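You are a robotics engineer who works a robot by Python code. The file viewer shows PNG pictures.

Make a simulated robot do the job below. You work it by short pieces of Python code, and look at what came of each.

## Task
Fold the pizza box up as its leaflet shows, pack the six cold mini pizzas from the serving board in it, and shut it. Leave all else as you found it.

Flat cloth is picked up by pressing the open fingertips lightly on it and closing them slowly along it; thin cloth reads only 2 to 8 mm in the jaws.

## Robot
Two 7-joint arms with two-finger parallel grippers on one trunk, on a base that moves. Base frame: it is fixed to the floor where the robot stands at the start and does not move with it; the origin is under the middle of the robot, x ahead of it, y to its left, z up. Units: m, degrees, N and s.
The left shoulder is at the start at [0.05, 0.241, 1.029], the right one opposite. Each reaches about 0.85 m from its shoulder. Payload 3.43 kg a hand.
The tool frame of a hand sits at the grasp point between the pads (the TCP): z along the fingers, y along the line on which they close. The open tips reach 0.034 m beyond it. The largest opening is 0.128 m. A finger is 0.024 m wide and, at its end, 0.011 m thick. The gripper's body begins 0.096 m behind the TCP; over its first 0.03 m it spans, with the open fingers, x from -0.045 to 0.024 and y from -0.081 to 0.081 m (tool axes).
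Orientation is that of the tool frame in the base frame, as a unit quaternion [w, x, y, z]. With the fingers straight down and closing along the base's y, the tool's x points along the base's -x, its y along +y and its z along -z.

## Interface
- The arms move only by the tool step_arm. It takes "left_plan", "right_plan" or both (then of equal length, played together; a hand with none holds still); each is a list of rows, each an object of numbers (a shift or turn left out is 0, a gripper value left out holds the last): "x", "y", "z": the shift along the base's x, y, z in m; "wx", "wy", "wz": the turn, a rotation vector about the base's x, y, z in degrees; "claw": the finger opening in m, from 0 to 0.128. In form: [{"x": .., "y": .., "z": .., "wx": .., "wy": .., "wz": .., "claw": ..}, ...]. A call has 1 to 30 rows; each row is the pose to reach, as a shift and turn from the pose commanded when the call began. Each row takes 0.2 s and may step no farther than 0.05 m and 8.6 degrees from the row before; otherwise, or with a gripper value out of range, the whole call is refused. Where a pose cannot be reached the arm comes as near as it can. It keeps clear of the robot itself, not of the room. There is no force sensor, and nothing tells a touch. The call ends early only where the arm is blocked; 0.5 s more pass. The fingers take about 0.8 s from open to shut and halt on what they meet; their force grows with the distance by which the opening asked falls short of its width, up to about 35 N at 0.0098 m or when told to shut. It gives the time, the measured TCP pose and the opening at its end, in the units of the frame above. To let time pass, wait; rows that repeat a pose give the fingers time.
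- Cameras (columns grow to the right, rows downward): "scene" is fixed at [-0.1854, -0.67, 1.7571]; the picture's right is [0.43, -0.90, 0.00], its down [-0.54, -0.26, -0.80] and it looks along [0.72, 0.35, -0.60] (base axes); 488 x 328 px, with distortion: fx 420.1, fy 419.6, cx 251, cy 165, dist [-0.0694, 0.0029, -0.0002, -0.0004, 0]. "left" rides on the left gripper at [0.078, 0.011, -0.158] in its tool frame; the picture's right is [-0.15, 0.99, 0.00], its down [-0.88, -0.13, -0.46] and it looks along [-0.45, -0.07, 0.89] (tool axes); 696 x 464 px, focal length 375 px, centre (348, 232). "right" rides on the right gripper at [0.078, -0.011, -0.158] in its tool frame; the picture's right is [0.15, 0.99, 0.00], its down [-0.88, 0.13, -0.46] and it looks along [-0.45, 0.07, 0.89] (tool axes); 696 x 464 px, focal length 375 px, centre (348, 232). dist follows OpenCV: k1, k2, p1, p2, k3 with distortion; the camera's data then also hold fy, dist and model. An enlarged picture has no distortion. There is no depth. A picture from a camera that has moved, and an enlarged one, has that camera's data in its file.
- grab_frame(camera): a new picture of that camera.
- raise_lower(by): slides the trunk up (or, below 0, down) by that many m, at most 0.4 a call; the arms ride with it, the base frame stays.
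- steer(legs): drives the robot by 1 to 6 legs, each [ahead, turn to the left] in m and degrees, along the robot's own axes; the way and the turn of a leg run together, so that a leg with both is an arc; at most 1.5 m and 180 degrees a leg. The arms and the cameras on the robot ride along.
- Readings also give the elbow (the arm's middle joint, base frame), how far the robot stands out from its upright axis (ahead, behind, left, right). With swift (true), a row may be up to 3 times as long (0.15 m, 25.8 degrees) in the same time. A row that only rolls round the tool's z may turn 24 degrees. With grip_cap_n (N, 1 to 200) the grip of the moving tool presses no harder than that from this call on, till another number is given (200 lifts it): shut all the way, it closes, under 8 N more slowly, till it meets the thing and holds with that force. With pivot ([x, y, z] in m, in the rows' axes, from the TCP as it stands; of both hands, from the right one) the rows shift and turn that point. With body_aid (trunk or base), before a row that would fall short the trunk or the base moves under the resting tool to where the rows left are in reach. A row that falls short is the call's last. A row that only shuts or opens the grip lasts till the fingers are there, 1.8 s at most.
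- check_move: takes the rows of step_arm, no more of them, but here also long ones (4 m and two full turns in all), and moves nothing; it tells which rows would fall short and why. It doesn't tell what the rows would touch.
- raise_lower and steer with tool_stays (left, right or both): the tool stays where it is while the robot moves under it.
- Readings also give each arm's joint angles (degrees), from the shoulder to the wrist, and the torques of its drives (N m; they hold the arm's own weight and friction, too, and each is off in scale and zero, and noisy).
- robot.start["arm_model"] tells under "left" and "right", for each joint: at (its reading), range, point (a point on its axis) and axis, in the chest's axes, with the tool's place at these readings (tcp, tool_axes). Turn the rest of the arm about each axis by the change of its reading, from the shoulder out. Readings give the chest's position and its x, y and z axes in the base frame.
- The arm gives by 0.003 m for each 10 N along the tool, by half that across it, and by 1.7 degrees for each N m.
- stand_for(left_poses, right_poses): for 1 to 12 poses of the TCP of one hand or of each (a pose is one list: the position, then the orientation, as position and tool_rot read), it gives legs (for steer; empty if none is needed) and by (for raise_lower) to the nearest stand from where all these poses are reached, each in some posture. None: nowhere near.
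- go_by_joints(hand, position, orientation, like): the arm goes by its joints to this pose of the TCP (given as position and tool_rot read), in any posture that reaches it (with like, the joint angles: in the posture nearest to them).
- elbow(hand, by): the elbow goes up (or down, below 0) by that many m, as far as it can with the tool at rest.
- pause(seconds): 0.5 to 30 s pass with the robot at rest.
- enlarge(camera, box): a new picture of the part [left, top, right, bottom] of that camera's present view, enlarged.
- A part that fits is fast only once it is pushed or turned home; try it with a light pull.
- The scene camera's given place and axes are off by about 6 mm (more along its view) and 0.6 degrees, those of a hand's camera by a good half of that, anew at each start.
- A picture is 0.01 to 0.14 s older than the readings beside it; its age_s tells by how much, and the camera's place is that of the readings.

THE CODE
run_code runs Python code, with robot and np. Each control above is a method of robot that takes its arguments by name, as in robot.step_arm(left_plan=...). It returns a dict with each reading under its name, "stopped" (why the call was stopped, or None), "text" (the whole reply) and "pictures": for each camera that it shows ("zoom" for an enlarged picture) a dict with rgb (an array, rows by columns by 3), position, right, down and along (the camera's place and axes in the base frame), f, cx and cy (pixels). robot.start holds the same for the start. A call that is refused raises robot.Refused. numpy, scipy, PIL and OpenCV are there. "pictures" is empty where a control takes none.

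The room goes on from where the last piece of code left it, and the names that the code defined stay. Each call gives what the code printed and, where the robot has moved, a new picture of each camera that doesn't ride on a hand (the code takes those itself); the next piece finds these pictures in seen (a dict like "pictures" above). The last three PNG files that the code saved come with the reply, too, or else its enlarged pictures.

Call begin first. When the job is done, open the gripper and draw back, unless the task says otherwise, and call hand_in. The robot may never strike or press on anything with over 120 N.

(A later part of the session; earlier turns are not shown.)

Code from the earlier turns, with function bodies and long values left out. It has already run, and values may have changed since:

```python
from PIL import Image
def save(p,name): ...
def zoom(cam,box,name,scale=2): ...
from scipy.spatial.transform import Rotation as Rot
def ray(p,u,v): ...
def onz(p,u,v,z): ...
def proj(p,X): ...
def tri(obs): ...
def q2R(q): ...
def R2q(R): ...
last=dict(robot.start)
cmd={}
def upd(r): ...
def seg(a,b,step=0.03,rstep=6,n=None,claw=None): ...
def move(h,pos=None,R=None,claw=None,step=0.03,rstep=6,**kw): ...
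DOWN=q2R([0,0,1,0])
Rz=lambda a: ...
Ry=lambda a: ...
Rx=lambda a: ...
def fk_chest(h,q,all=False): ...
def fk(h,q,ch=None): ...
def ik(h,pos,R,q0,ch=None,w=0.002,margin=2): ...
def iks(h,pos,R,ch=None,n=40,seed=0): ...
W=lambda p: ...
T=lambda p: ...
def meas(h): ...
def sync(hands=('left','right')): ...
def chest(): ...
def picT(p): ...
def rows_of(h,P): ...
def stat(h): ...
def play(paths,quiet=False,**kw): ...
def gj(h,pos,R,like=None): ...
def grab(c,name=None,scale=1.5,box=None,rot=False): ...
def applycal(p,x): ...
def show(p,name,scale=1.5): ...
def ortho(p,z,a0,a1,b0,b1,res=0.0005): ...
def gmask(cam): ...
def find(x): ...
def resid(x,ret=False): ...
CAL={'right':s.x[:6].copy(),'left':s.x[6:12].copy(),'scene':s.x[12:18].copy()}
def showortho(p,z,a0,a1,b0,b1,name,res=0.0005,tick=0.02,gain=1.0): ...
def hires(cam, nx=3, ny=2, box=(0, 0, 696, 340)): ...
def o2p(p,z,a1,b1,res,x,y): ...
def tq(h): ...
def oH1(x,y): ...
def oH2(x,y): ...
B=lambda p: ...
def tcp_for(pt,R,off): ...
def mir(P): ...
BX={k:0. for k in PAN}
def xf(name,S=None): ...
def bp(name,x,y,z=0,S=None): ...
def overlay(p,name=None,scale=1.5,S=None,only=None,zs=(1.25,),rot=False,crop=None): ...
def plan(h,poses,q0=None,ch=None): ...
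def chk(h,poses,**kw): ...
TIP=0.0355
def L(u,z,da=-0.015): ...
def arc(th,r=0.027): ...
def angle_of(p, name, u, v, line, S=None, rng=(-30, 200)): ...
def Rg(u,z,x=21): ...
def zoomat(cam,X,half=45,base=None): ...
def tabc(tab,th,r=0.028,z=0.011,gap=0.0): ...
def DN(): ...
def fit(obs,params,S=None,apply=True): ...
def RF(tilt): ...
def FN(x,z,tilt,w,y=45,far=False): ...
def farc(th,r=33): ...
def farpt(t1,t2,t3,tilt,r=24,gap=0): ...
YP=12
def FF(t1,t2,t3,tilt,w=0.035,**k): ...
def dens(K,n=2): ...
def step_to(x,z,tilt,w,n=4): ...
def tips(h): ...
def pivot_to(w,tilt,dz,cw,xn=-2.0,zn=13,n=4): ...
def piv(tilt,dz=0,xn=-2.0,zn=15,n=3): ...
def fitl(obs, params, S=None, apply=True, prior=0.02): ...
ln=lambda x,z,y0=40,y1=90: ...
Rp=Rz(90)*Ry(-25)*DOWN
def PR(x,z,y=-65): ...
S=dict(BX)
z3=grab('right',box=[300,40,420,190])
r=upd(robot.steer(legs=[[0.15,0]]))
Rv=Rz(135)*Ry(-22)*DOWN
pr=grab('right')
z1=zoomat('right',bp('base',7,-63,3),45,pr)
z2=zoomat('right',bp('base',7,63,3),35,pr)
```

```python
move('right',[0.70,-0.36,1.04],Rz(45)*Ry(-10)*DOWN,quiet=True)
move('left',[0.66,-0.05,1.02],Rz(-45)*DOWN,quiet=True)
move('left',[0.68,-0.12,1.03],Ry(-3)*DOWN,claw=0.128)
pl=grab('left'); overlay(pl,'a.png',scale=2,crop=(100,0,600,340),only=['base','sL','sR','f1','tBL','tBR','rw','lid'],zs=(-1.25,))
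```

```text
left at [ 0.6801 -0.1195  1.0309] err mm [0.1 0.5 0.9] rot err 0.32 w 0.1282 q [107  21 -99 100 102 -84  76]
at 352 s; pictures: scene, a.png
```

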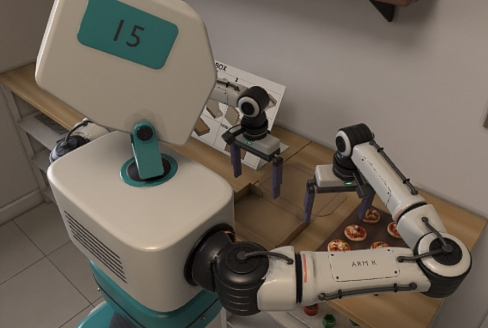

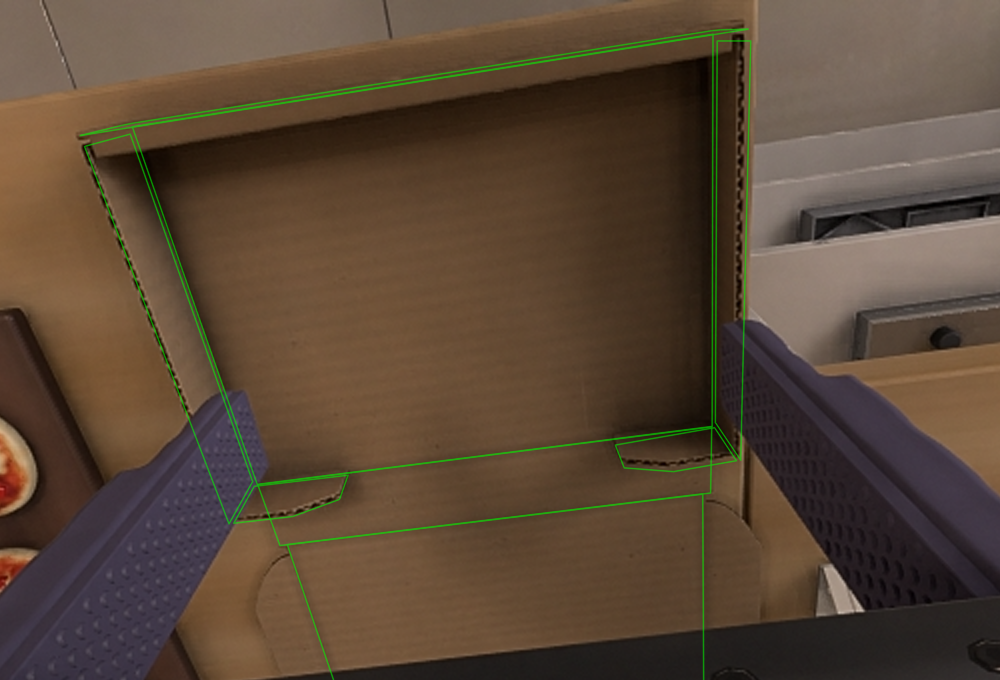

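```python
BX.update(a=0.605,b=-0.136,sL=90,sR=90,tFL=90,tFR=90,tBL=90,tBR=90,f2=92,f3=88,rw=0,lid=0,lL=0,lR=0,lF=0)
def lidfork(th,w,S=None,x0=268,y0=-124,side=-1,gap=0.0,roll=None):
    # outer finger under the side flap; side=-1 right hand, +1 left hand
    S=dict(S or BX); S['rw']=th; S['lid']=S.get('lid',0)
    roll=th if roll is None else roll
    R0=Rx(-45*side)*DOWN
    R=Rz(S['yaw'])*R0*Rot.from_euler('z',side*roll,degrees=True)
    Rl_,tl=xf('lid',S)
    tip=bp('lid',x0,-y0*side,0,S); sg=side  # outer finger is +y for left, -y for right
    g=np.array([[x,0,-z] for x in np.linspace(-0.012,0.012,7) for z in np.linspace(0,0.06,31)])
    pts=(tip+R.apply(g)-tl)@Rl_
    ok=np.abs(pts[:,1])<0.139
    dz=-0.00125-gap-pts[ok,2].max()
    return tcp_for(tip+Rl_[:,2]*dz,R,[0,sg*w/2,TIP]),R
P=lidfork(90,0.055); print(P[1].as_matrix().round(2),P[0])
def flapgrip(phi,side=-1,x0=275,s0=15.5,S=None,inc=45):
    S=dict(S or BX); n='lR' if side<0 else 'lL'; S[n]=phi
    Rf,tf=xf(n,S); c,s=np.cos(np.radians(inc)),np.sin(np.radians(inc))
    z=Rf@np.array([-c,-side*s,0]); y=Rf@np.array([0,0,-side*1.0]); R=Rot.from_matrix(np.stack([np.cross(y,z),y,z],1))
    return tcp_for(bp(n,x0,side*(109.5+s0),0,S),R,[0,0,TIP]),R
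S90=dict(BX); S90['rw']=90
P=flapgrip(0,S=S90); print(P[1].as_matrix().round(2),P[0])
pre=(np.array([0.84,-0.33,0.97]),Rx(45)*DOWN)
pth=[pre]+[lidfork(t,0.055) for t in (15,30,45,60,75,90)]+[flapgrip(f,S=S90) for f in (0,30,60,90,112)]
chk('right',pth); plan('right',pth);
```

```text
[[-0.   -1.    0.  ]
 [-0.71  0.    0.71]
 [-0.71  0.   -0.71]] [ 0.7464 -0.2851  0.9869]
[[-0.   -1.   -0.  ]
 [-0.71  0.    0.71]
 [-0.71  0.   -0.71]] [ 0.7726 -0.2861  0.9939]
every row is in reach
right [ 0.84 -0.33  0.97] err 0.0000 [ 75.  37. -75.  59. 120. -75.  14.] elbow [ 0.55 -0.59  1.15]
right [ 0.867 -0.266  0.915] err 0.0001 [ 72.  23. -75.  44. 117. -71.  -5.] elbow [ 0.58 -0.52  1.12]
right [ 0.854 -0.268  0.94 ] err 0.0000 [ 72.  28. -74.  53. 116. -71. -14.] elbow [ 0.57 -0.54  1.13]
right [ 0.834 -0.271  0.962] err 0.0000 [ 72.  33. -72.  64. 114. -70. -24.] elbow [ 0.56 -0.57  1.13]
right [ 0.808 -0.275  0.978] err 0.0000 [ 72.  38. -71.  74. 113. -70. -33.] elbow [ 0.55 -0.59  1.13]
right [ 0.778 -0.28   0.987] err 0.0000 [ 70.  44. -69.  84. 112. -68. -43.] elbow [ 0.53 -0.61  1.13]
right [ 0.746 -0.285  0.987] err 0.0000 [ 67.  49. -67.  93. 111. -67. -55.] elbow [ 0.51 -0.63  1.13]
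right [ 0.773 -0.286  0.994] err 0.0000 [ 69.  45. -67.  85. 112. -70. -58.] elbow [ 0.52 -0.62  1.13]
right [ 0.752 -0.281  0.994] err 0.0001 [ 69.  56. -74. 113.  84. -49.  -6.] elbow [ 0.48 -0.66  1.15]
right [ 0.737 -0.266  0.994] err 0.0001 [ 68.  49. -76. 128.  43. -66.  52.] elbow [ 0.51 -0.64  1.13]
right [ 0.732 -0.246  0.994] err 0.0000 [  67.   28.  -78.  125.   28. -101.   84.] elbow [ 0.56 -0.54  1.1 ]
right [ 0.735 -0.23   0.994] err 0.0001 [  79.   14.  -89.  111.   38. -112.  111.] elbow [ 0.6  -0.47  1.15]
at 352 s; pictures: scene
```

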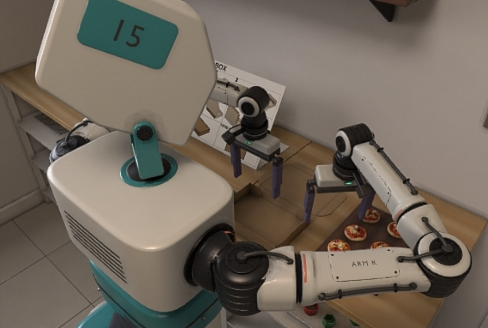

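```python
def FC(x,z,tilt,y=12):
    R=RF(tilt); return tcp_for(bp('base',x,y,z),R,[0,0,TIP]),R
move('left',*FC(3,75,0),claw=0.03,quiet=True)
move('left',*FC(3,9,0),step=0.015)
move('left',claw=0.0); move('left',claw=0.0,quiet=True); print(tips('left'))
P=[]
for t in np.arange(1.5,11.1,1.5):
    BX['pitch']=-t; BX['dz']=0.0005; P.append(FC(3,9,t))
play({'left':P})
move('right',*pre,claw=0.055)
pr=grab('right'); BX['rw']=-4; BX['lid']=-3; overlay(pr,'a.png',scale=1.3)
```

```text
left at [ 0.6074 -0.1229  0.907 ] err mm [-0.6  1.1  1.1] rot err 0.26 w 0.0298 q [  94   22 -105  113   88  -76    1]
left at [ 0.6076 -0.123   0.907 ] err mm [-0.4  1.   1.1] rot err 0.26 w 0.0084 q [  94   22 -105  113   88  -76    1]
[array([-1.6, 13. , 10.1]), array([ 6.8, 13. , 10.2])]
left at [ 0.5994 -0.124   0.9071] err mm [-0.4  0.   0.9] rot err 0.22 w 0.0084 q [  95   20 -108  122   75  -76   14]
right at [ 0.8382 -0.3302  0.9698] err mm [-1.8 -0.2 -0.2] rot err 0.37 w 0.0546 q [ 75  38 -74  60 120 -75  15]
at 363 s; pictures: scene, a.png
```

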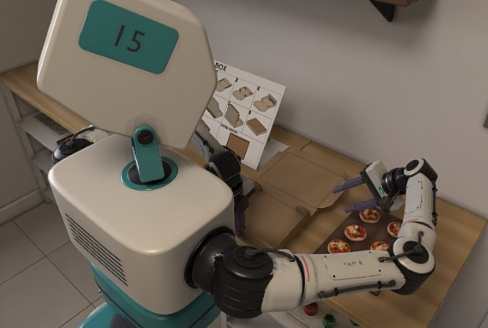

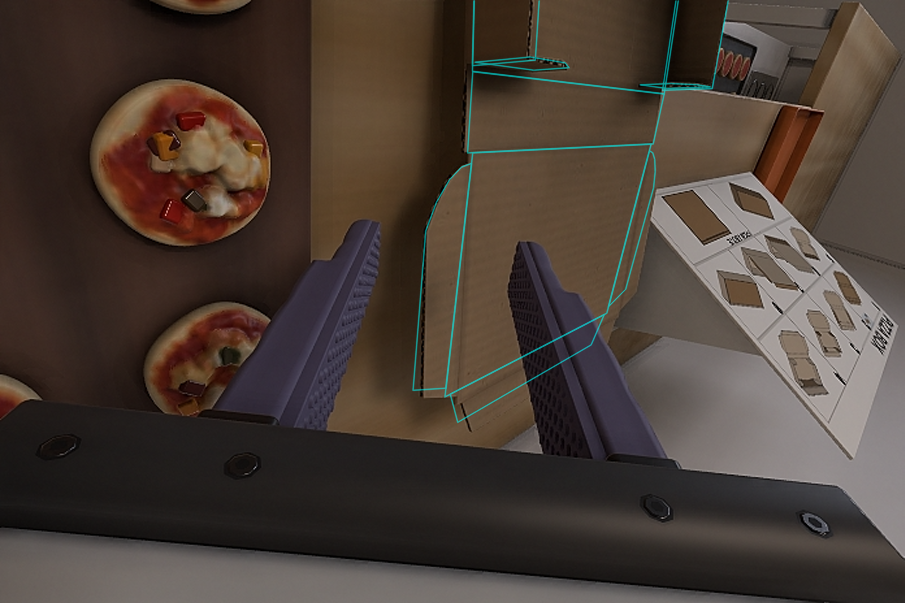

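```python
BX['lid']=-1
P=lidfork(-4,0.055,gap=0.005,roll=0); zt=P[1].apply([0,0,1])
move('right',P[0]-0.04*zt,P[1],quiet=True)
move('right',*P,step=0.01)
S0=dict(BX); S0.update(pitch=0,dz=0,lid=0)
play({'right':seg(cmd['right'],lidfork(26,0.055,S=S0),n=8),'left':[FC(3,9,BX.update(pitch=-t,dz=0.0005*(t>0)) or t) for t in np.linspace(10.5,0,9)[1:]]})
BX.update(pitch=0,dz=0,lid=0,rw=24)
move('left',claw=0.03,quiet=True)
move('left',*FC(3,70,0),step=0.015,quiet=True)
RhL2=Rz(-90)*Ry(-30)*DOWN
holdL=tcp_for(bp('base',95,15,1.25),RhL2,[0.012,0,TIP])
move('left',holdL+[0,0,0.065],RhL2,claw=0.06,quiet=True)
move('left',holdL+[0,0,0.008],RhL2,step=0.02,quiet=True)
move('left',holdL+[0,0,-0.010],RhL2,step=0.003)
pr=grab('right'); overlay(pr,'a.png',scale=1.3)
```

```text
right at [ 0.8701 -0.2656  0.9267] err mm [-1.6  0.1  0.8] rot err 0.18 w 0.0546 q [ 73  24 -74  44 117 -73  11]
right at [ 0.857  -0.2694  0.9335] err mm [-0.9 -1.7  0.3] rot err 0.18 w 0.0548 q [ 73  28 -73  52 116 -71 -11]
left at [ 0.6075 -0.1241  0.908 ] err mm [-0.5 -0.1  2.1] rot err 1.13 w 0.0084 q [  93   22 -104  114   87  -76    2]
left at [ 0.6995 -0.1124  0.8983] err mm [-0.5  1.3  9. ] rot err 0.29 w 0.0604 q [ 78  40 -94 100  96 -55 -36]
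at 373 s; pictures: scene, a.png
```

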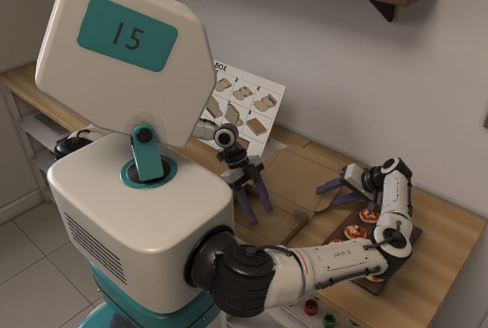

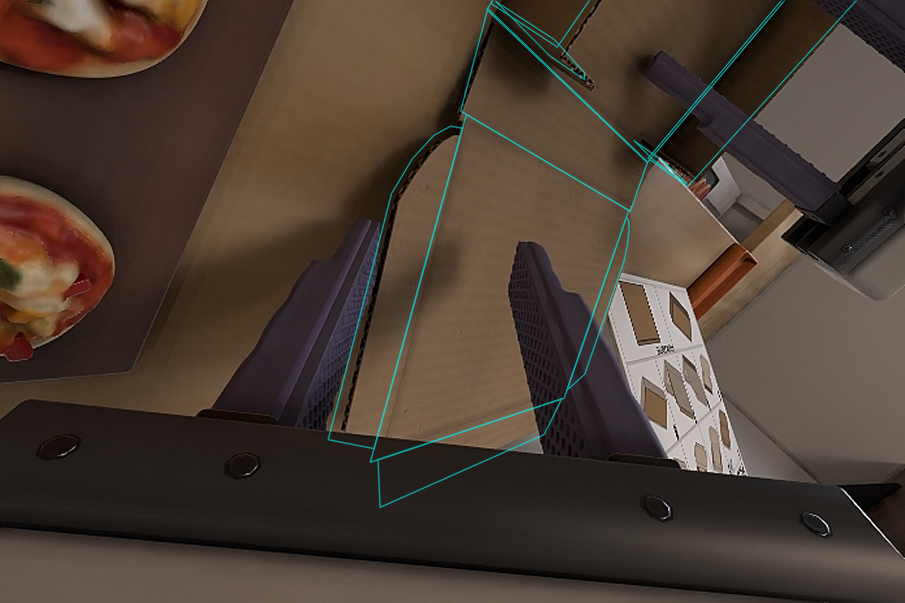

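```python
fitl([(pr,'lid',(211.5,-109.5,1.25),(459/1.3,136/1.3)),(pr,'rw',(206,109.5,1.25),(632/1.3,214/1.3)),(pr,'tBR',(213.1,-139.3,0),(591/1.3,88/1.3))],['a','b'])
move('left',holdL+[0,0,0.015],RhL2,step=0.006,quiet=True)
RhL3=Rz(-45)*Ry(-30)*DOWN
holdL=tcp_for(bp('base',80,40,1.25),RhL3,[0.012,0,TIP])
move('left',holdL+[0,0,0.012],RhL3,quiet=True)
move('left',holdL+[0,0,-0.011],RhL3,step=0.003)
def LF(rw,lid,w=0.055,side=-1,**k):
    S=dict(BX); S['lid']=lid; return lidfork(rw,w,S=S,roll=min(90,rw+lid),side=side,**k)
K=np.array([(26,0),(30,7),(38,12),(50,16),(62,19),(70,21)])
play({'right':[LF(*k) for k in dens(K,3)]})
pr=grab('right'); BX.update(rw=68,lid=19); overlay(pr,'a.png',scale=1.3)
grab('scene','b.png',2,box=[200,130,380,270]);
```

```text
{'a': 0.6064, 'b': -0.1325} res [ 5.  -1.6 -2.4 -1.  -5.7  0.3]
left at [ 0.6821 -0.0852  0.8977] err mm [0.8 2.1 9.4] rot err 0.76 w 0.0603 q [ 77  47 -97 123  54 -56  40]
right at [ 0.7575 -0.2831  0.9859] err mm [-2.5 -1.5  1.3] rot err 0.3 w 0.0544 q [ 67  46 -66  90 110 -68 -56]
at 381 s; pictures: scene, a.png, b.png
```

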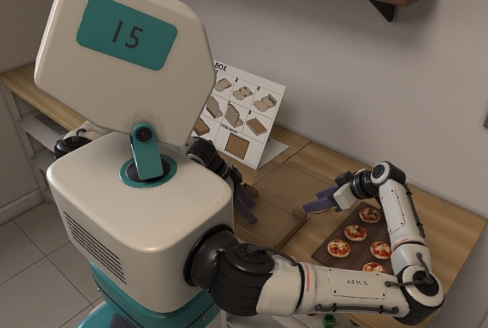

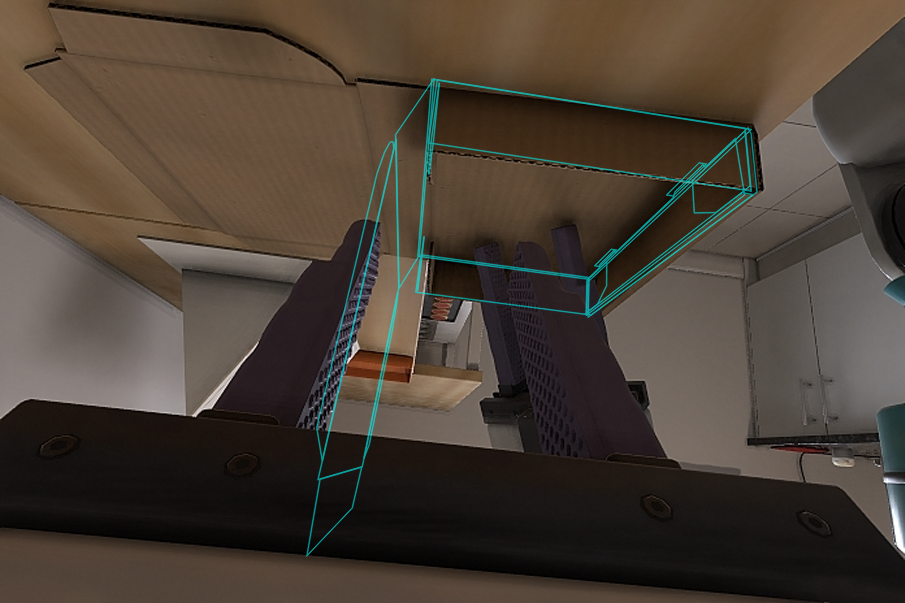

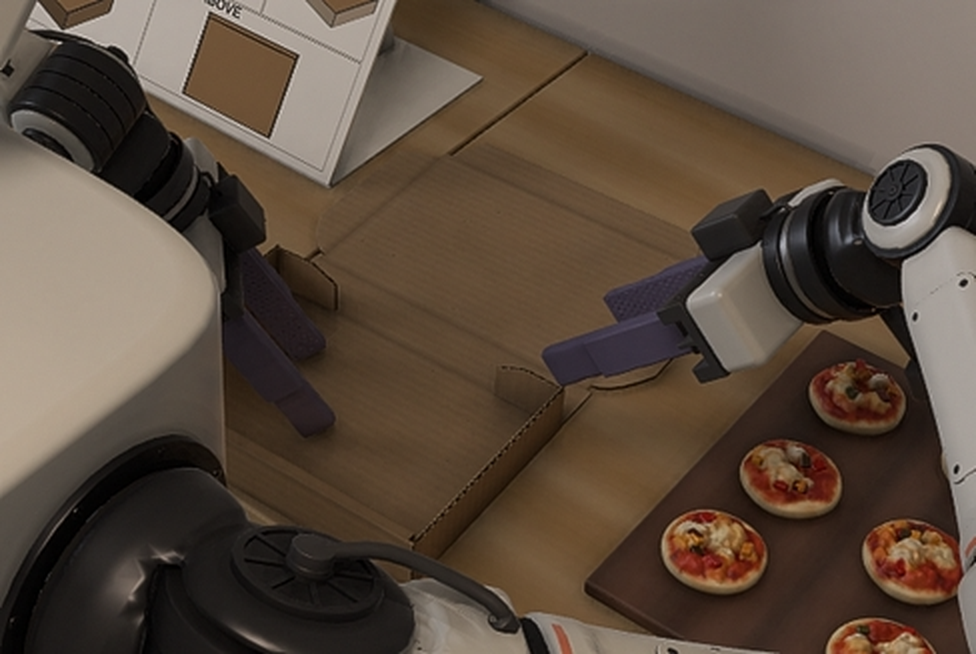

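```python
BX.update(rw=0,lid=0)
move('right',[0.76,-0.35,1.03],cmd['right'][1],quiet=True)
move('left',holdL+[0,0,0.02],RhL3,step=0.006,quiet=True)
move('left',holdL+[0,0,0.08],RhL3,quiet=True)
move('left',[0.68,-0.12,1.03],Ry(-3)*DOWN,claw=0.128)
pl=grab('left'); overlay(pl,'a.png',scale=2,crop=(100,0,600,340),only=['base','sL','sR','f1','tBL','tBR','rw','lid'],zs=(-1.25,))
```

```text
left at [ 0.6772 -0.1189  1.0329] err mm [-2.8  1.1  2.9] rot err 0.32 w 0.1281 q [ 97  22 -87 101  94 -94  79]
at 388 s; pictures: scene, a.png
```

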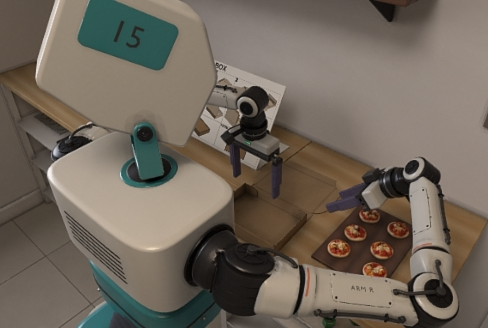

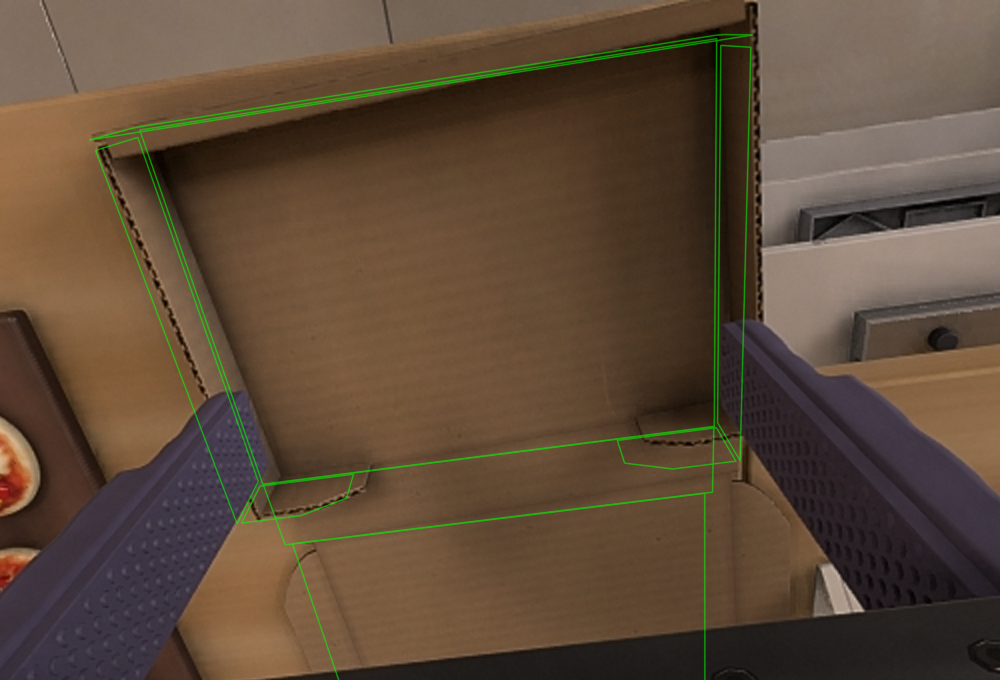

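```python
c=lambda x,y:(100+x/2,y/2)
fitl([(pl,'sR',(2.4,-151.7,0),c(103,148)),(pl,'sL',(2.4,151.7,0),c(752,4)),(pl,'lid',(211.5,-109.5,1.25),c(315,550)),(pl,'sR',(164.9,-151.7,0),c(257,517))],['a','b','yaw'])
def FC2(x,z,pitch,y=45,lean=28):
    R=Rz(BX['yaw'])*Ry(-pitch)*Rz(-90)*Ry(-lean)*DOWN; return tcp_for(bp('base',x,y,z),R,[0.012,0,TIP]),R
move('left',*FC2(3,70,0),claw=0.03,quiet=True)
move('left',*FC2(3,5,0),step=0.015)
pl=grab('left'); overlay(pl,'a.png',scale=1,only=['base','sL','sR','f1','f3'],zs=(-1.25,))
```

```text
{'a': 0.5998, 'b': -0.1313, 'yaw': 2.8554} res [-0.7 -0.9 -0.1  0.4  0.1  0.   1.   0.8]
left at [ 0.6002 -0.079   0.9053] err mm [-0.   1.2  2. ] rot err 0.27 w 0.0302 q [ 70  53 -88 125  81 -58 -19]
at 393 s; pictures: scene, a.png
```

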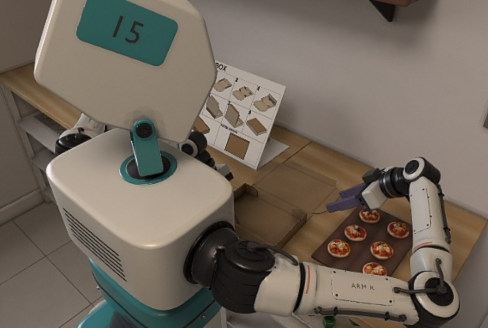

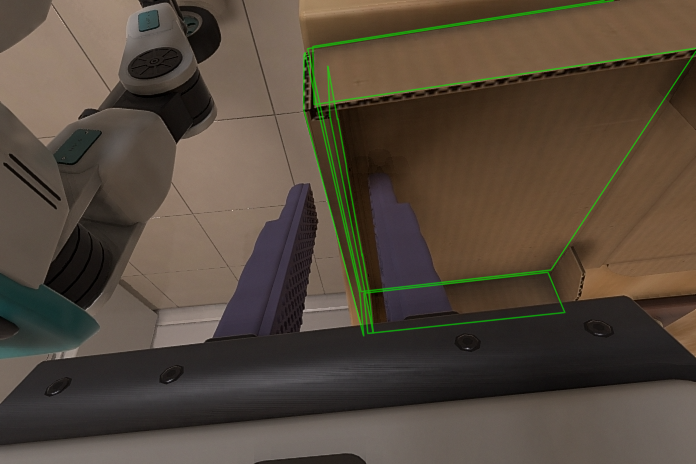

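```python
move('left',claw=0.0); move('left',claw=0.0,quiet=True); print(tips('left'))
BX.update(a=0.600,b=-0.148,yaw=0,dz=0.0003)
move('left',*FC2(3,5,0),step=0.004,rstep=0.8)
P=[]
for t in np.arange(1.5,12.1,1.5):
    BX['pitch']=-t; P.append(FC2(3,5,t))
play({'left':P})
move('right',[0.84,-0.345,0.975],Rx(45)*DOWN,claw=0.06)
pr=grab('right'); BX['rw']=-4; BX['lid']=-1; overlay(pr,'a.png',scale=1)
```

```text
left at [ 0.6002 -0.079   0.9053] err mm [-0.   1.2  2. ] rot err 0.27 w 0.0088 q [ 70  53 -88 125  81 -58 -19]
[array([-1.4, 35.5, 12.7]), array([ 7.4, 35.5, 12.6])]
left at [ 0.6022 -0.0972  0.9042] err mm [-0.8 -0.2  0.6] rot err 0.29 w 0.0088 q [ 70  50 -88 123  81 -59 -20]
left at [ 0.593  -0.0954  0.9051] err mm [-1.2  1.6  1.8] rot err 0.55 w 0.0088 q [ 68  53 -90 133  62 -57 -11]
right at [ 0.8397 -0.345   0.9748] err mm [-0.3 -0.  -0.2] rot err 0.18 w 0.0595 q [ 74  38 -72  58 119 -77  13]
at 401 s; pictures: scene, a.png
```

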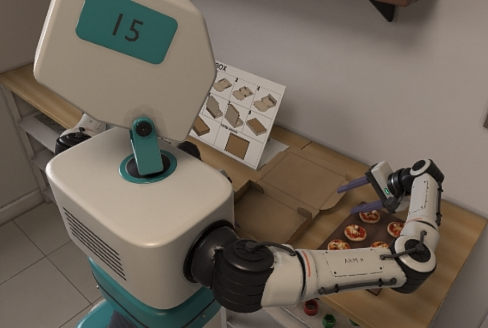

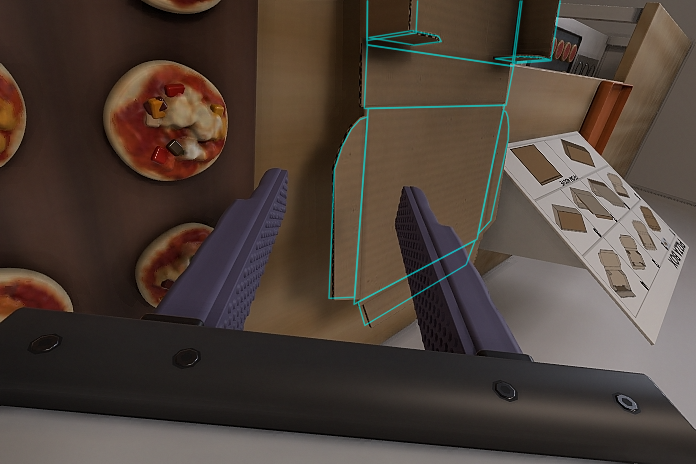

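```python
Y0=-115
P=lidfork(-4,0.06,gap=0.004,roll=0,y0=Y0); zt=P[1].apply([0,0,1]); print(P[0]+P[1].apply([0,-0.03,TIP]))
move('right',P[0]-0.045*zt,P[1],quiet=True)
move('right',*P,step=0.01)
S0=dict(BX); S0.update(pitch=0,dz=0,lid=0)
play({'right':seg(cmd['right'],lidfork(28,0.06,S=S0,y0=Y0),n=8),'left':[FC2(3,5,BX.update(pitch=-t) or t) for t in np.linspace(12,0,9)[1:]]})
BX.update(pitch=0,dz=0,lid=0)
K=np.array([(28,0),(32,7),(40,13)])
play({'right':[LF(*k,w=0.06,y0=Y0) for k in dens(K,3)]})
pr=grab('right'); BX.update(rw=36,lid=14,lR=10); overlay(pr,'a.png',scale=1.3)
```

```text
[ 0.8671 -0.263   0.8804]
right at [ 0.8652 -0.2671  0.9284] err mm [-1.9 -0.2  1.6] rot err 0.22 w 0.0595 q [ 73  24 -76  46 118 -71  10]
right at [ 0.8512 -0.2695  0.9316] err mm [-2.1 -0.1  0. ] rot err 0.1 w 0.0599 q [ 70  28 -72  54 115 -71 -13]
left at [ 0.6029 -0.0962  0.9064] err mm [-0.1  0.7  2.8] rot err 1.33 w 0.0088 q [ 71  51 -89 124  80 -58 -19]
right at [ 0.8226 -0.2765  0.9622] err mm [-1.7 -1.2 -0.7] rot err 0.39 w 0.0599 q [ 70  35 -70  68 112 -70 -30]
at 408 s; pictures: scene, a.png
```

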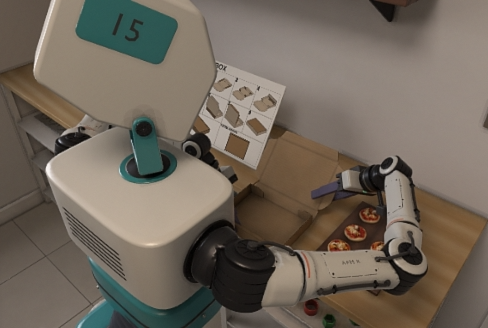

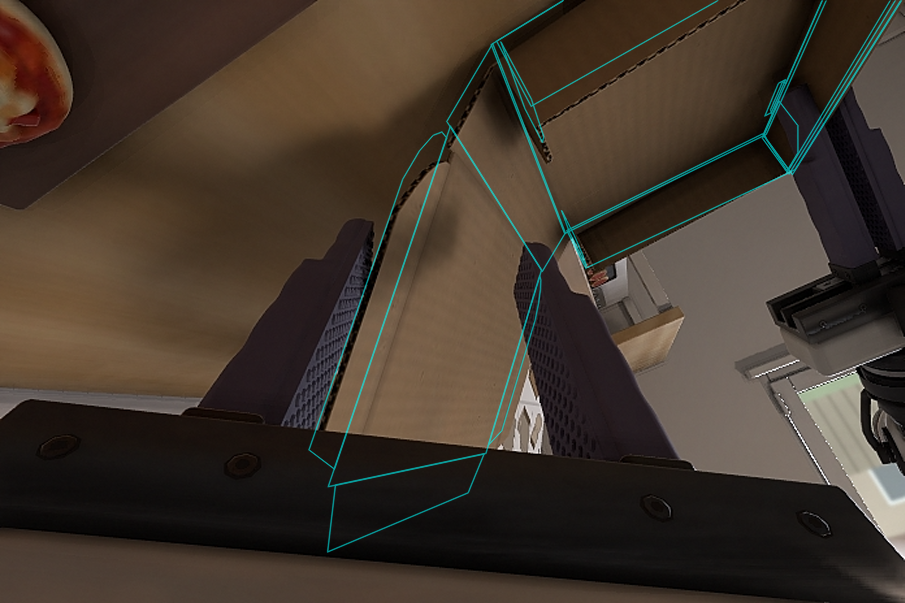

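```python
K=np.array([(40,13),(52,17),(63,20)])
play({'right':[LF(*k,w=0.06,y0=Y0) for k in dens(K,3)]})
pa=grab('right'); BX.update(rw=60,lid=19,lR=10); i1=overlay(pa,scale=1)
K=np.array([(63,20),(72,22),(80,23)])
play({'right':[LF(*k,w=0.06,y0=Y0) for k in dens(K,3)]})
pr=grab('right'); BX.update(rw=77,lid=21,lR=10); i2=overlay(pr,scale=1)
Image.fromarray(np.hstack([i1,i2])).save('a.png')
```

```text
right at [ 0.7651 -0.285   0.9858] err mm [-2.3  0.5  1.6] rot err 0.19 w 0.06 q [ 68  46 -68  87 111 -68 -51]
right at [ 0.7328 -0.2882  0.9868] err mm [-0.6 -0.1  1.4] rot err 0.13 w 0.0601 q [ 65  51 -66  96 110 -66 -54]
at 411 s; pictures: scene, a.png
```

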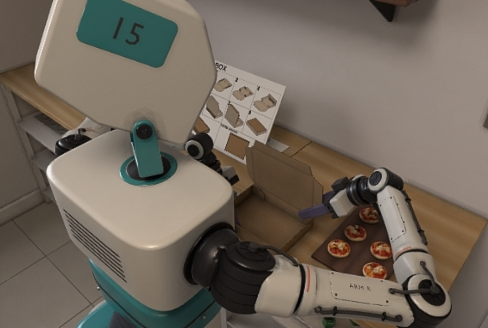

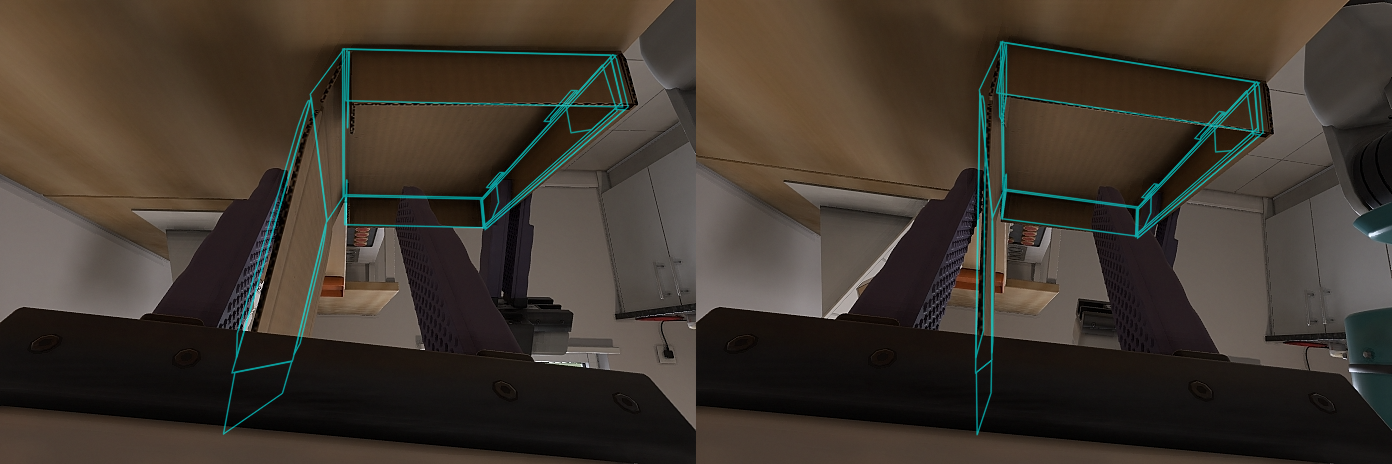

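```python
K=np.array([(80,23),(88,23),(94,23)])
play({'right':[LF(*k,w=0.06,y0=Y0) for k in dens(K,3)]})
pa=grab('right'); BX.update(rw=90,lid=21,lR=10); i1=overlay(pa,scale=1)
K=np.array([(94,23),(80,18),(76,14)])
play({'right':[LF(*k,w=0.06,y0=Y0) for k in dens(K,3)]})
pr=grab('right'); BX.update(rw=76,lid=13,lR=5); i2=overlay(pr,scale=1)
Image.fromarray(np.hstack([i1,i2])).save('a.png'); show(pr,'b.png',2)
```

```text
right at [ 0.7109 -0.2888  0.9842] err mm [-0.5 -0.7  1.9] rot err 0.48 w 0.0601 q [ 64  54 -67 102 109 -63 -52]
right at [ 0.7465 -0.2878  0.9854] err mm [-1.6  0.3 -0.3] rot err 0.07 w 0.0598 q [ 66  49 -66  92 110 -67 -56]
at 414 s; pictures: scene, a.png, b.png
```

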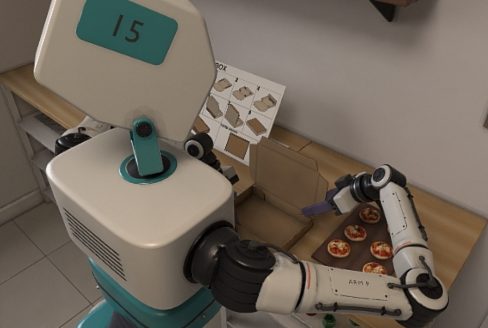

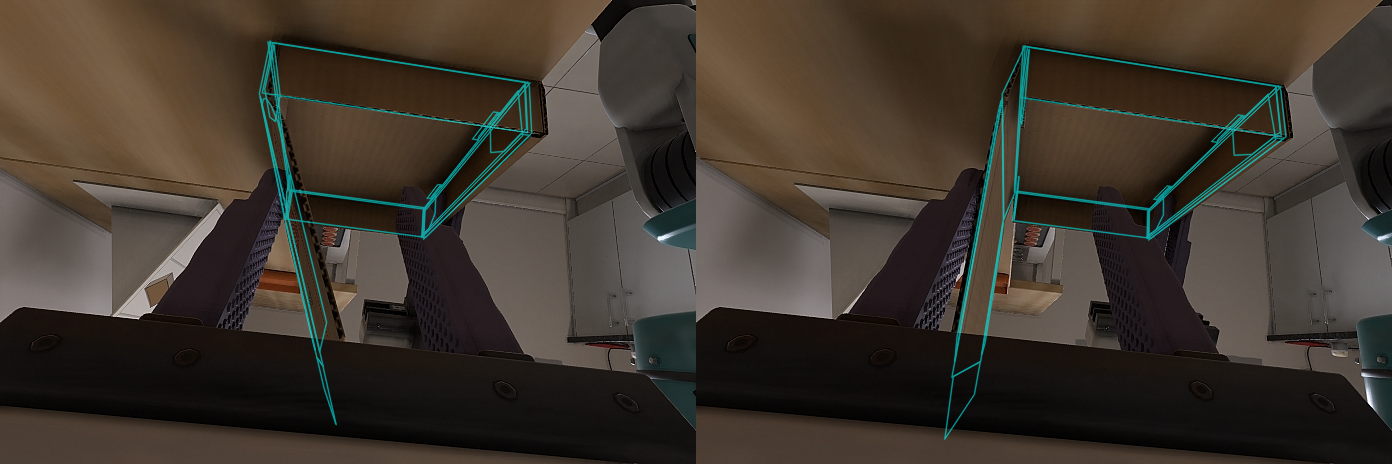

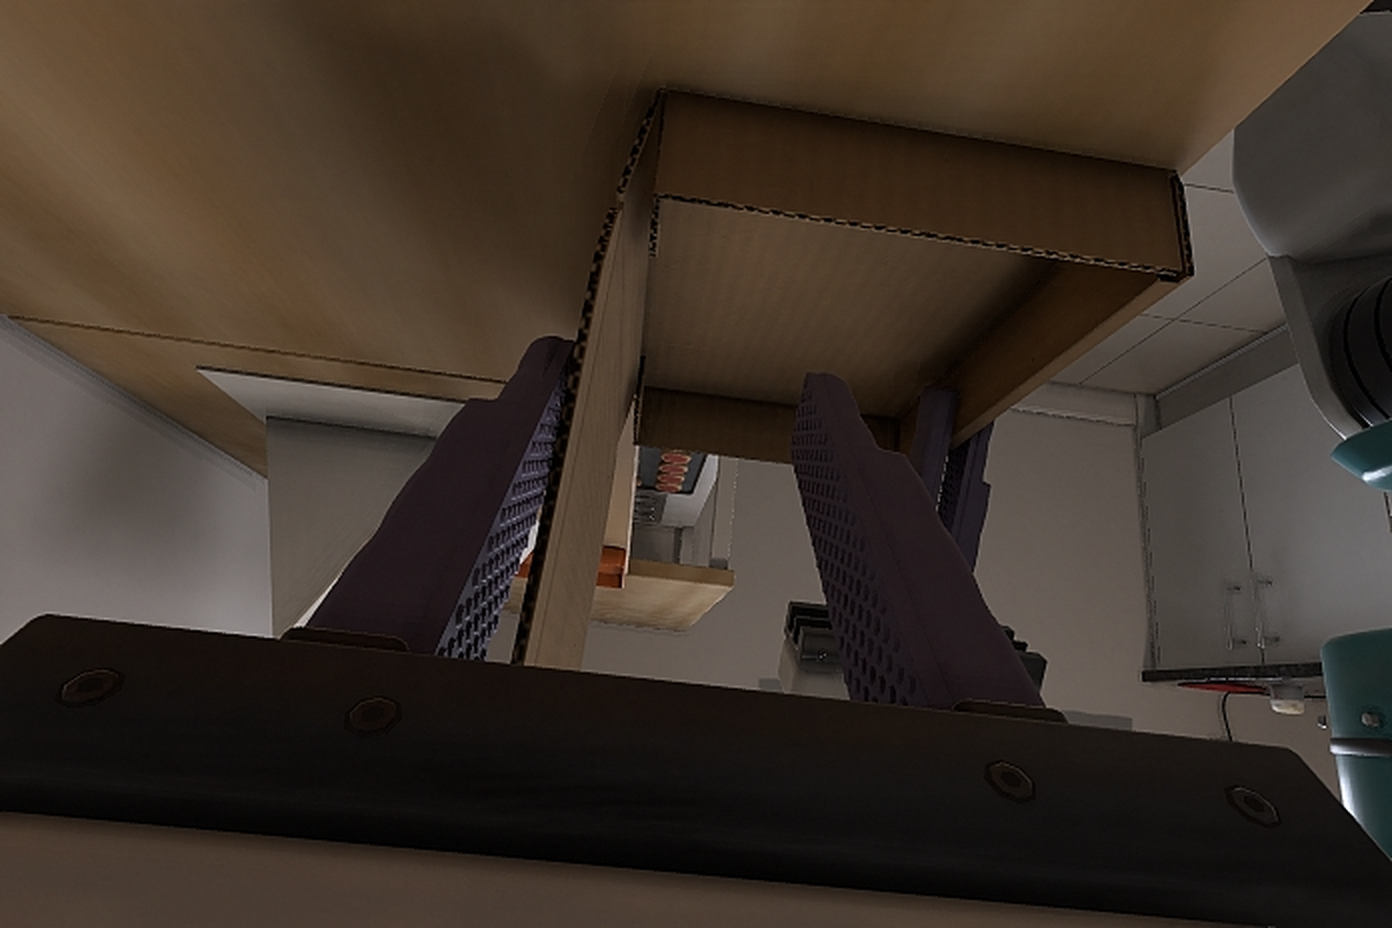

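```python
c=lambda x,y:(x/2,y/2)
fitl([(pr,'sR',(164.9,-151.7,0),c(657,197)),(pr,'sR',(2.4,-151.7,0),c(1175,274)),(pr,'sL',(164.9,151.7,0),c(639,444)),(pr,'rw',(206,-113.5,0),c(620,192)),(pr,'lR',((250,-139,0),(340,-139,0)),c(533,600)),(pr,'lR',((250,-139,0),(340,-139,0)),c(571,400))],['a','b','yaw','rw','lid'])
G=flapgrip(0,x0=272); yv=G[1].apply([0,1,0])
move('right',G[0]+yv*(0.03-0.00125),G[1],step=0.004)
play({'right':seg(cmd['right'],(G[0]+yv*(0.015-0.00125),G[1]),n=3,claw=0.03)},quiet=True)
play({'right':seg(cmd['right'],(G[0]+yv*(0.005-0.00125),G[1]),n=3,claw=0.01)},quiet=True)
play({'right':seg(cmd['right'],G,n=2,claw=0.0)},quiet=True); move('right',claw=0)
pr=grab('right'); BX['lR']=0; overlay(pr,'a.png',scale=1)
grab('scene','b.png',1.5,box=[230,130,380,250]);
```

```text
{'a': 0.5976, 'b': -0.1464, 'yaw': 0.0763, 'rw': 77.1411, 'lid': 10.5886} res [-0.3  0.1  0.8  0.1 -0.5 -0.2 -0.7  0.5 -0.6  1. ]
right at [ 0.7486 -0.2955  0.9925] err mm [-0.2  0.7  1.5] rot err 0.24 w 0.0598 q [ 66  48 -66  90 112 -70 -56]
right at [ 0.7771 -0.2953  0.9903] err mm [-0.4  0.9  0.5] rot err 0.27 w 0.0017 q [ 68  44 -66  81 112 -73 -59]
at 418 s; pictures: scene, a.png, b.png
```

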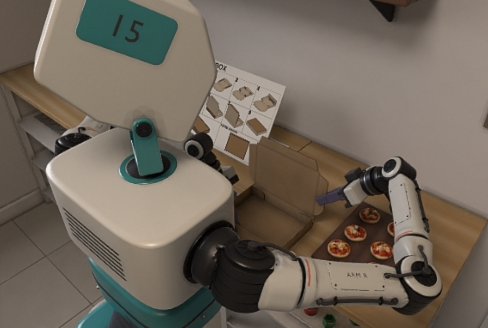

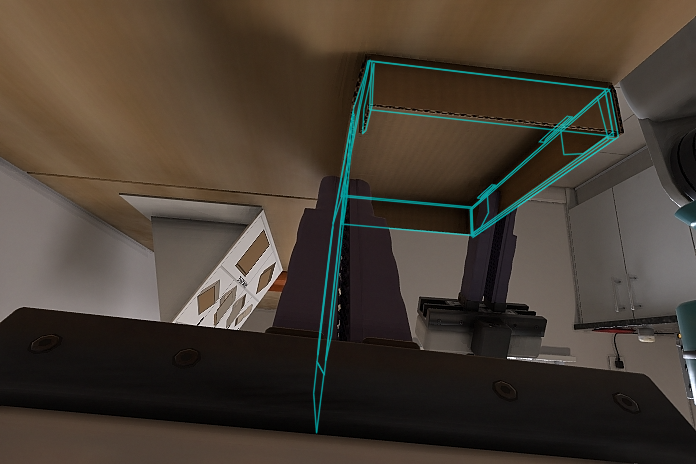

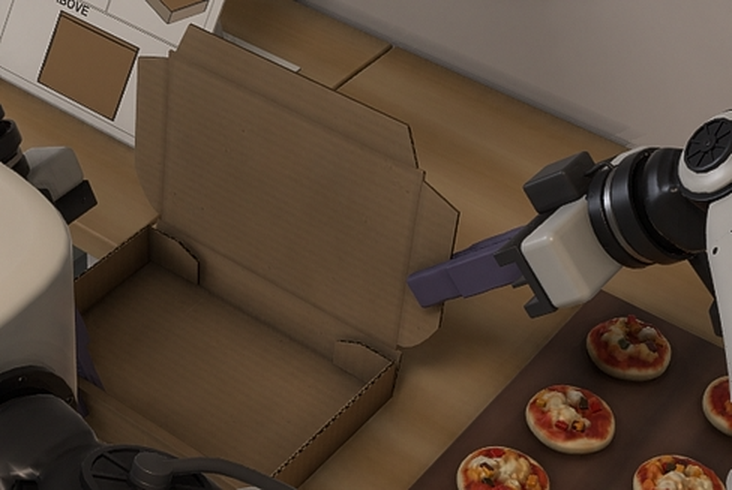

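```python
move('right',claw=0.007)
pr=grab('right'); overlay(pr,'a.png',scale=2,crop=(250,20,696,340),zs=(0.0,),only=['sR','sL','rw','lid','lR','f1'])
```

```text
right at [ 0.7771 -0.2954  0.9903] err mm [-0.4  0.8  0.5] rot err 0.35 w 0.0078 q [ 67  44 -65  82 112 -72 -60]
at 419 s; pictures: scene, a.png
```

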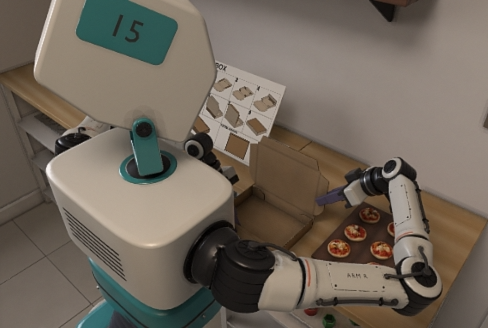

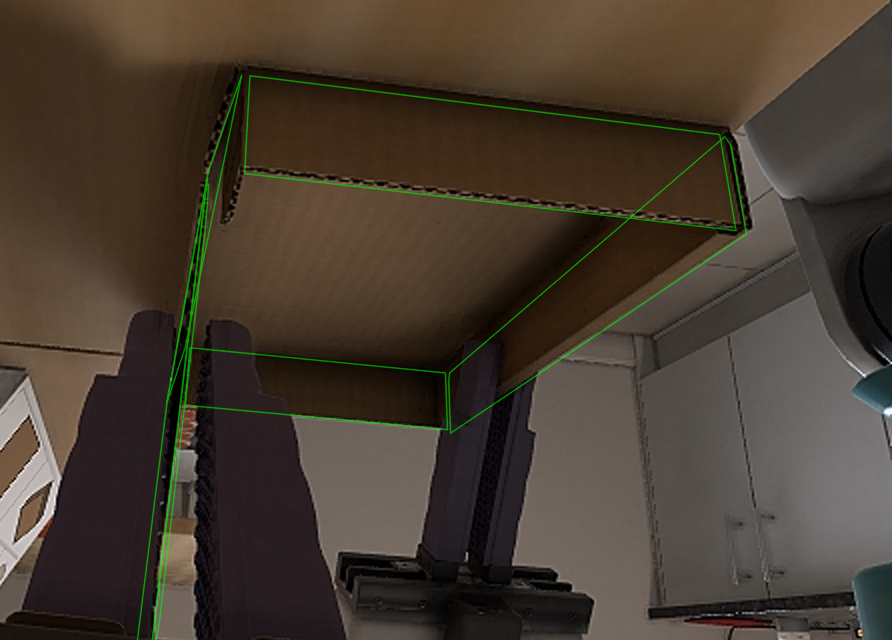

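```python
BX['b']-=0.0012
move('right',*flapgrip(0,x0=272),claw=0.007,quiet=True); move('right',claw=0.0,quiet=True); move('right',claw=0.0)
play({'right':[flapgrip(f,x0=272) for f in np.arange(5,61,5)]})
pa=grab('right'); BX['lR']=60; i1=overlay(pa,scale=1)
play({'right':[flapgrip(f,x0=272) for f in list(np.arange(65,111,5))]}); stat('left')
pr=grab('right'); BX['lR']=110; i2=overlay(pr,scale=1)
Image.fromarray(np.hstack([i1,i2])).save('a.png')
```

```text
right at [ 0.777  -0.2963  0.9896] err mm [-0.5  1.1 -0.2] rot err 0.22 w 0.0016 q [ 67  44 -65  82 112 -72 -60]
right at [ 0.7417 -0.2791  0.9933] err mm [-0.6 -2.   2.1] rot err 0.43 w 0.0016 q [ 66  51 -74 126  46 -65  49]
right at [ 0.7392 -0.2443  0.9934] err mm [-0.1 -1.3  2.1] rot err 0.81 w 0.0016 q [  69   17  -80  113   29 -115   99]
left at [ 0.6008 -0.0947  0.9059] err mm [-2.2  2.2  2.3] rot err 0.41 w 0.0088 q [ 71  50 -89 123  81 -58 -20]
at 426 s; pictures: scene, a.png
```

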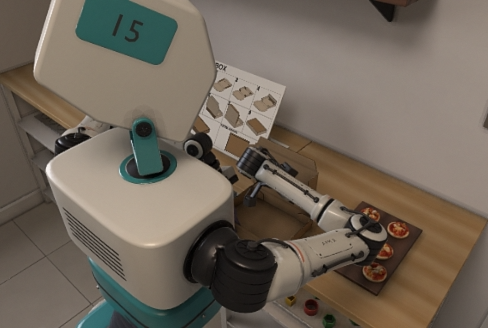

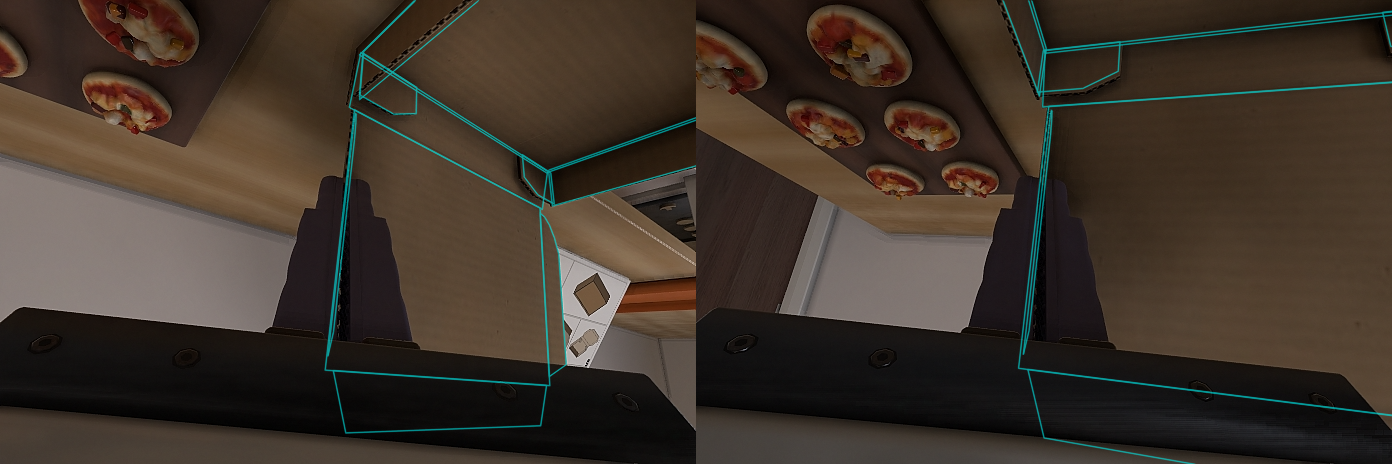

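```python
play({'right':[flapgrip(f,x0=272) for f in list(np.arange(104,67,-6))]},quiet=True)
P=[]
for t in np.linspace(0,1,7)[1:]:
    S=dict(BX); S['rw']=77+(56-77)*t; S['lid']=10.6+(3-10.6)*t; P.append(flapgrip(68,x0=272,S=S))
play({'right':P}); BX.update(rw=56,lid=3,lR=68)
move('right',claw=0.012)
pa=grab('right')
zt=cmd['right'][1].apply([0,0,1])
move('right',cmd['right'][0]-0.05*zt,step=0.01)
pr=grab('right'); overlay(pr,'a.png',scale=1.5)
```

```text
right at [ 0.8007 -0.2714  0.9923] err mm [-0.7  0.6  1.6] rot err 0.65 w 0.0016 q [ 79  34 -74  90  80 -80  38]
right at [ 0.7998 -0.2706  0.9917] err mm [-1.6  1.4  1. ] rot err 0.31 w 0.0121 q [ 79  34 -74  90  80 -80  37]
right at [ 0.7905 -0.2864  1.0386] err mm [-1.1 -1.1  0.7] rot err 0.22 w 0.0121 q [ 85  36 -73  93  85 -84  38]
at 431 s; pictures: scene, a.png
```

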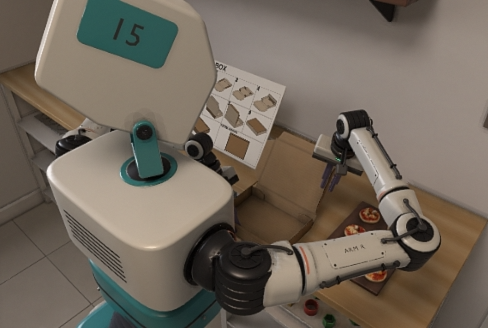

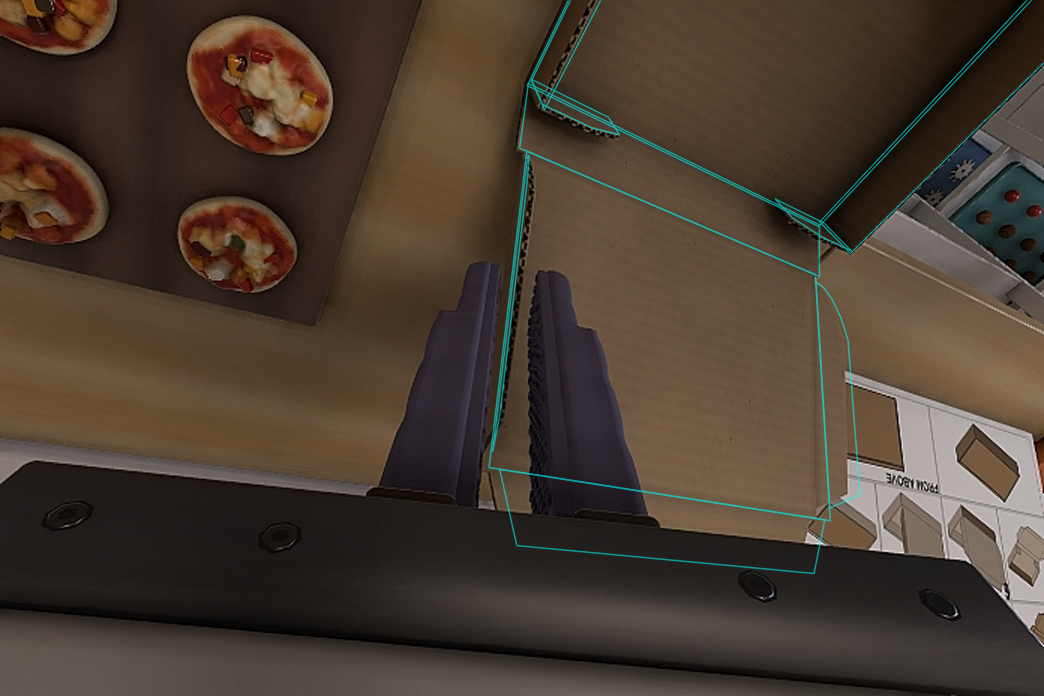

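```python
fitl([(pr,'lL',((250,139,1.25),(340,139,1.25)),(848/1.5,440/1.5)),(pr,'lL',(345,139,1.25),(850/1.5,498/1.5))],['rw']); BX['lR']=69
ps=applycal(dict(picT(robot.start['pictures']['scene']),cam='scene'),CAL['scene'])
for k,(u,v) in {'botR':(257.5,170),'botL':(176,128)}.items(): print(k,onz(ps,u,v,0.862))
o_,d_=ray(ps,286.5,86); 
for b in (0.035,0.04): print('topR',o_+d_*(b-o_[1])/d_[1])
# hand outline points in tool axes
def handpts(h,w=0.06):
    P=[[x,y,z] for x in(-0.024,0.024) for y in(-0.083,0.083) for z in(-0.096,-0.17)]+[[-0.055,y,z] for y in(-0.025,0.025) for z in(-0.11,-0.17)]+[[0.105,y,z] for y in(-0.04,0.04) for z in(-0.14,-0.2)]+[[x,y,-0.28] for x in(-0.05,0.05) for y in(-0.05,0.05)]+[[x,s*(w/2+0.011),TIP] for x in(-.012,.012) for s in(-1,1)]
    return np.array(P)
print(BX)
```

```text
{'rw': 53.9962} res [ 0.   0.1 -2.4]
botR [0.8726 0.0361 0.862 ]
botL [0.8702 0.4587 0.862 ]
topR [1.016  0.035  1.1286]
topR [1.0231 0.04   1.1243]
{'base': 0.0, 'slotL': 0.0, 'slotR': 0.0, 'sL': 90, 'sR': 90, 'tFL': 90, 'tFR': 90, 'tBL': 90, 'tBR': 90, 'f1': 90, 'f2': 92, 'f3': 88, 'rw': np.float64(53.996185620901585), 'lid': 3, 'lL': 0, 'lR': 69, 'lF': 0, 'a': np.float64(0.5975523171452183), 'b': np.float64(-0.1475528627791564), 'yaw': np.float64(0.07632025502360841), 'dz': 0, 'pitch': 0, 'roll': 0.0}
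at 431 s; pictures: none, as the robot has not moved
```

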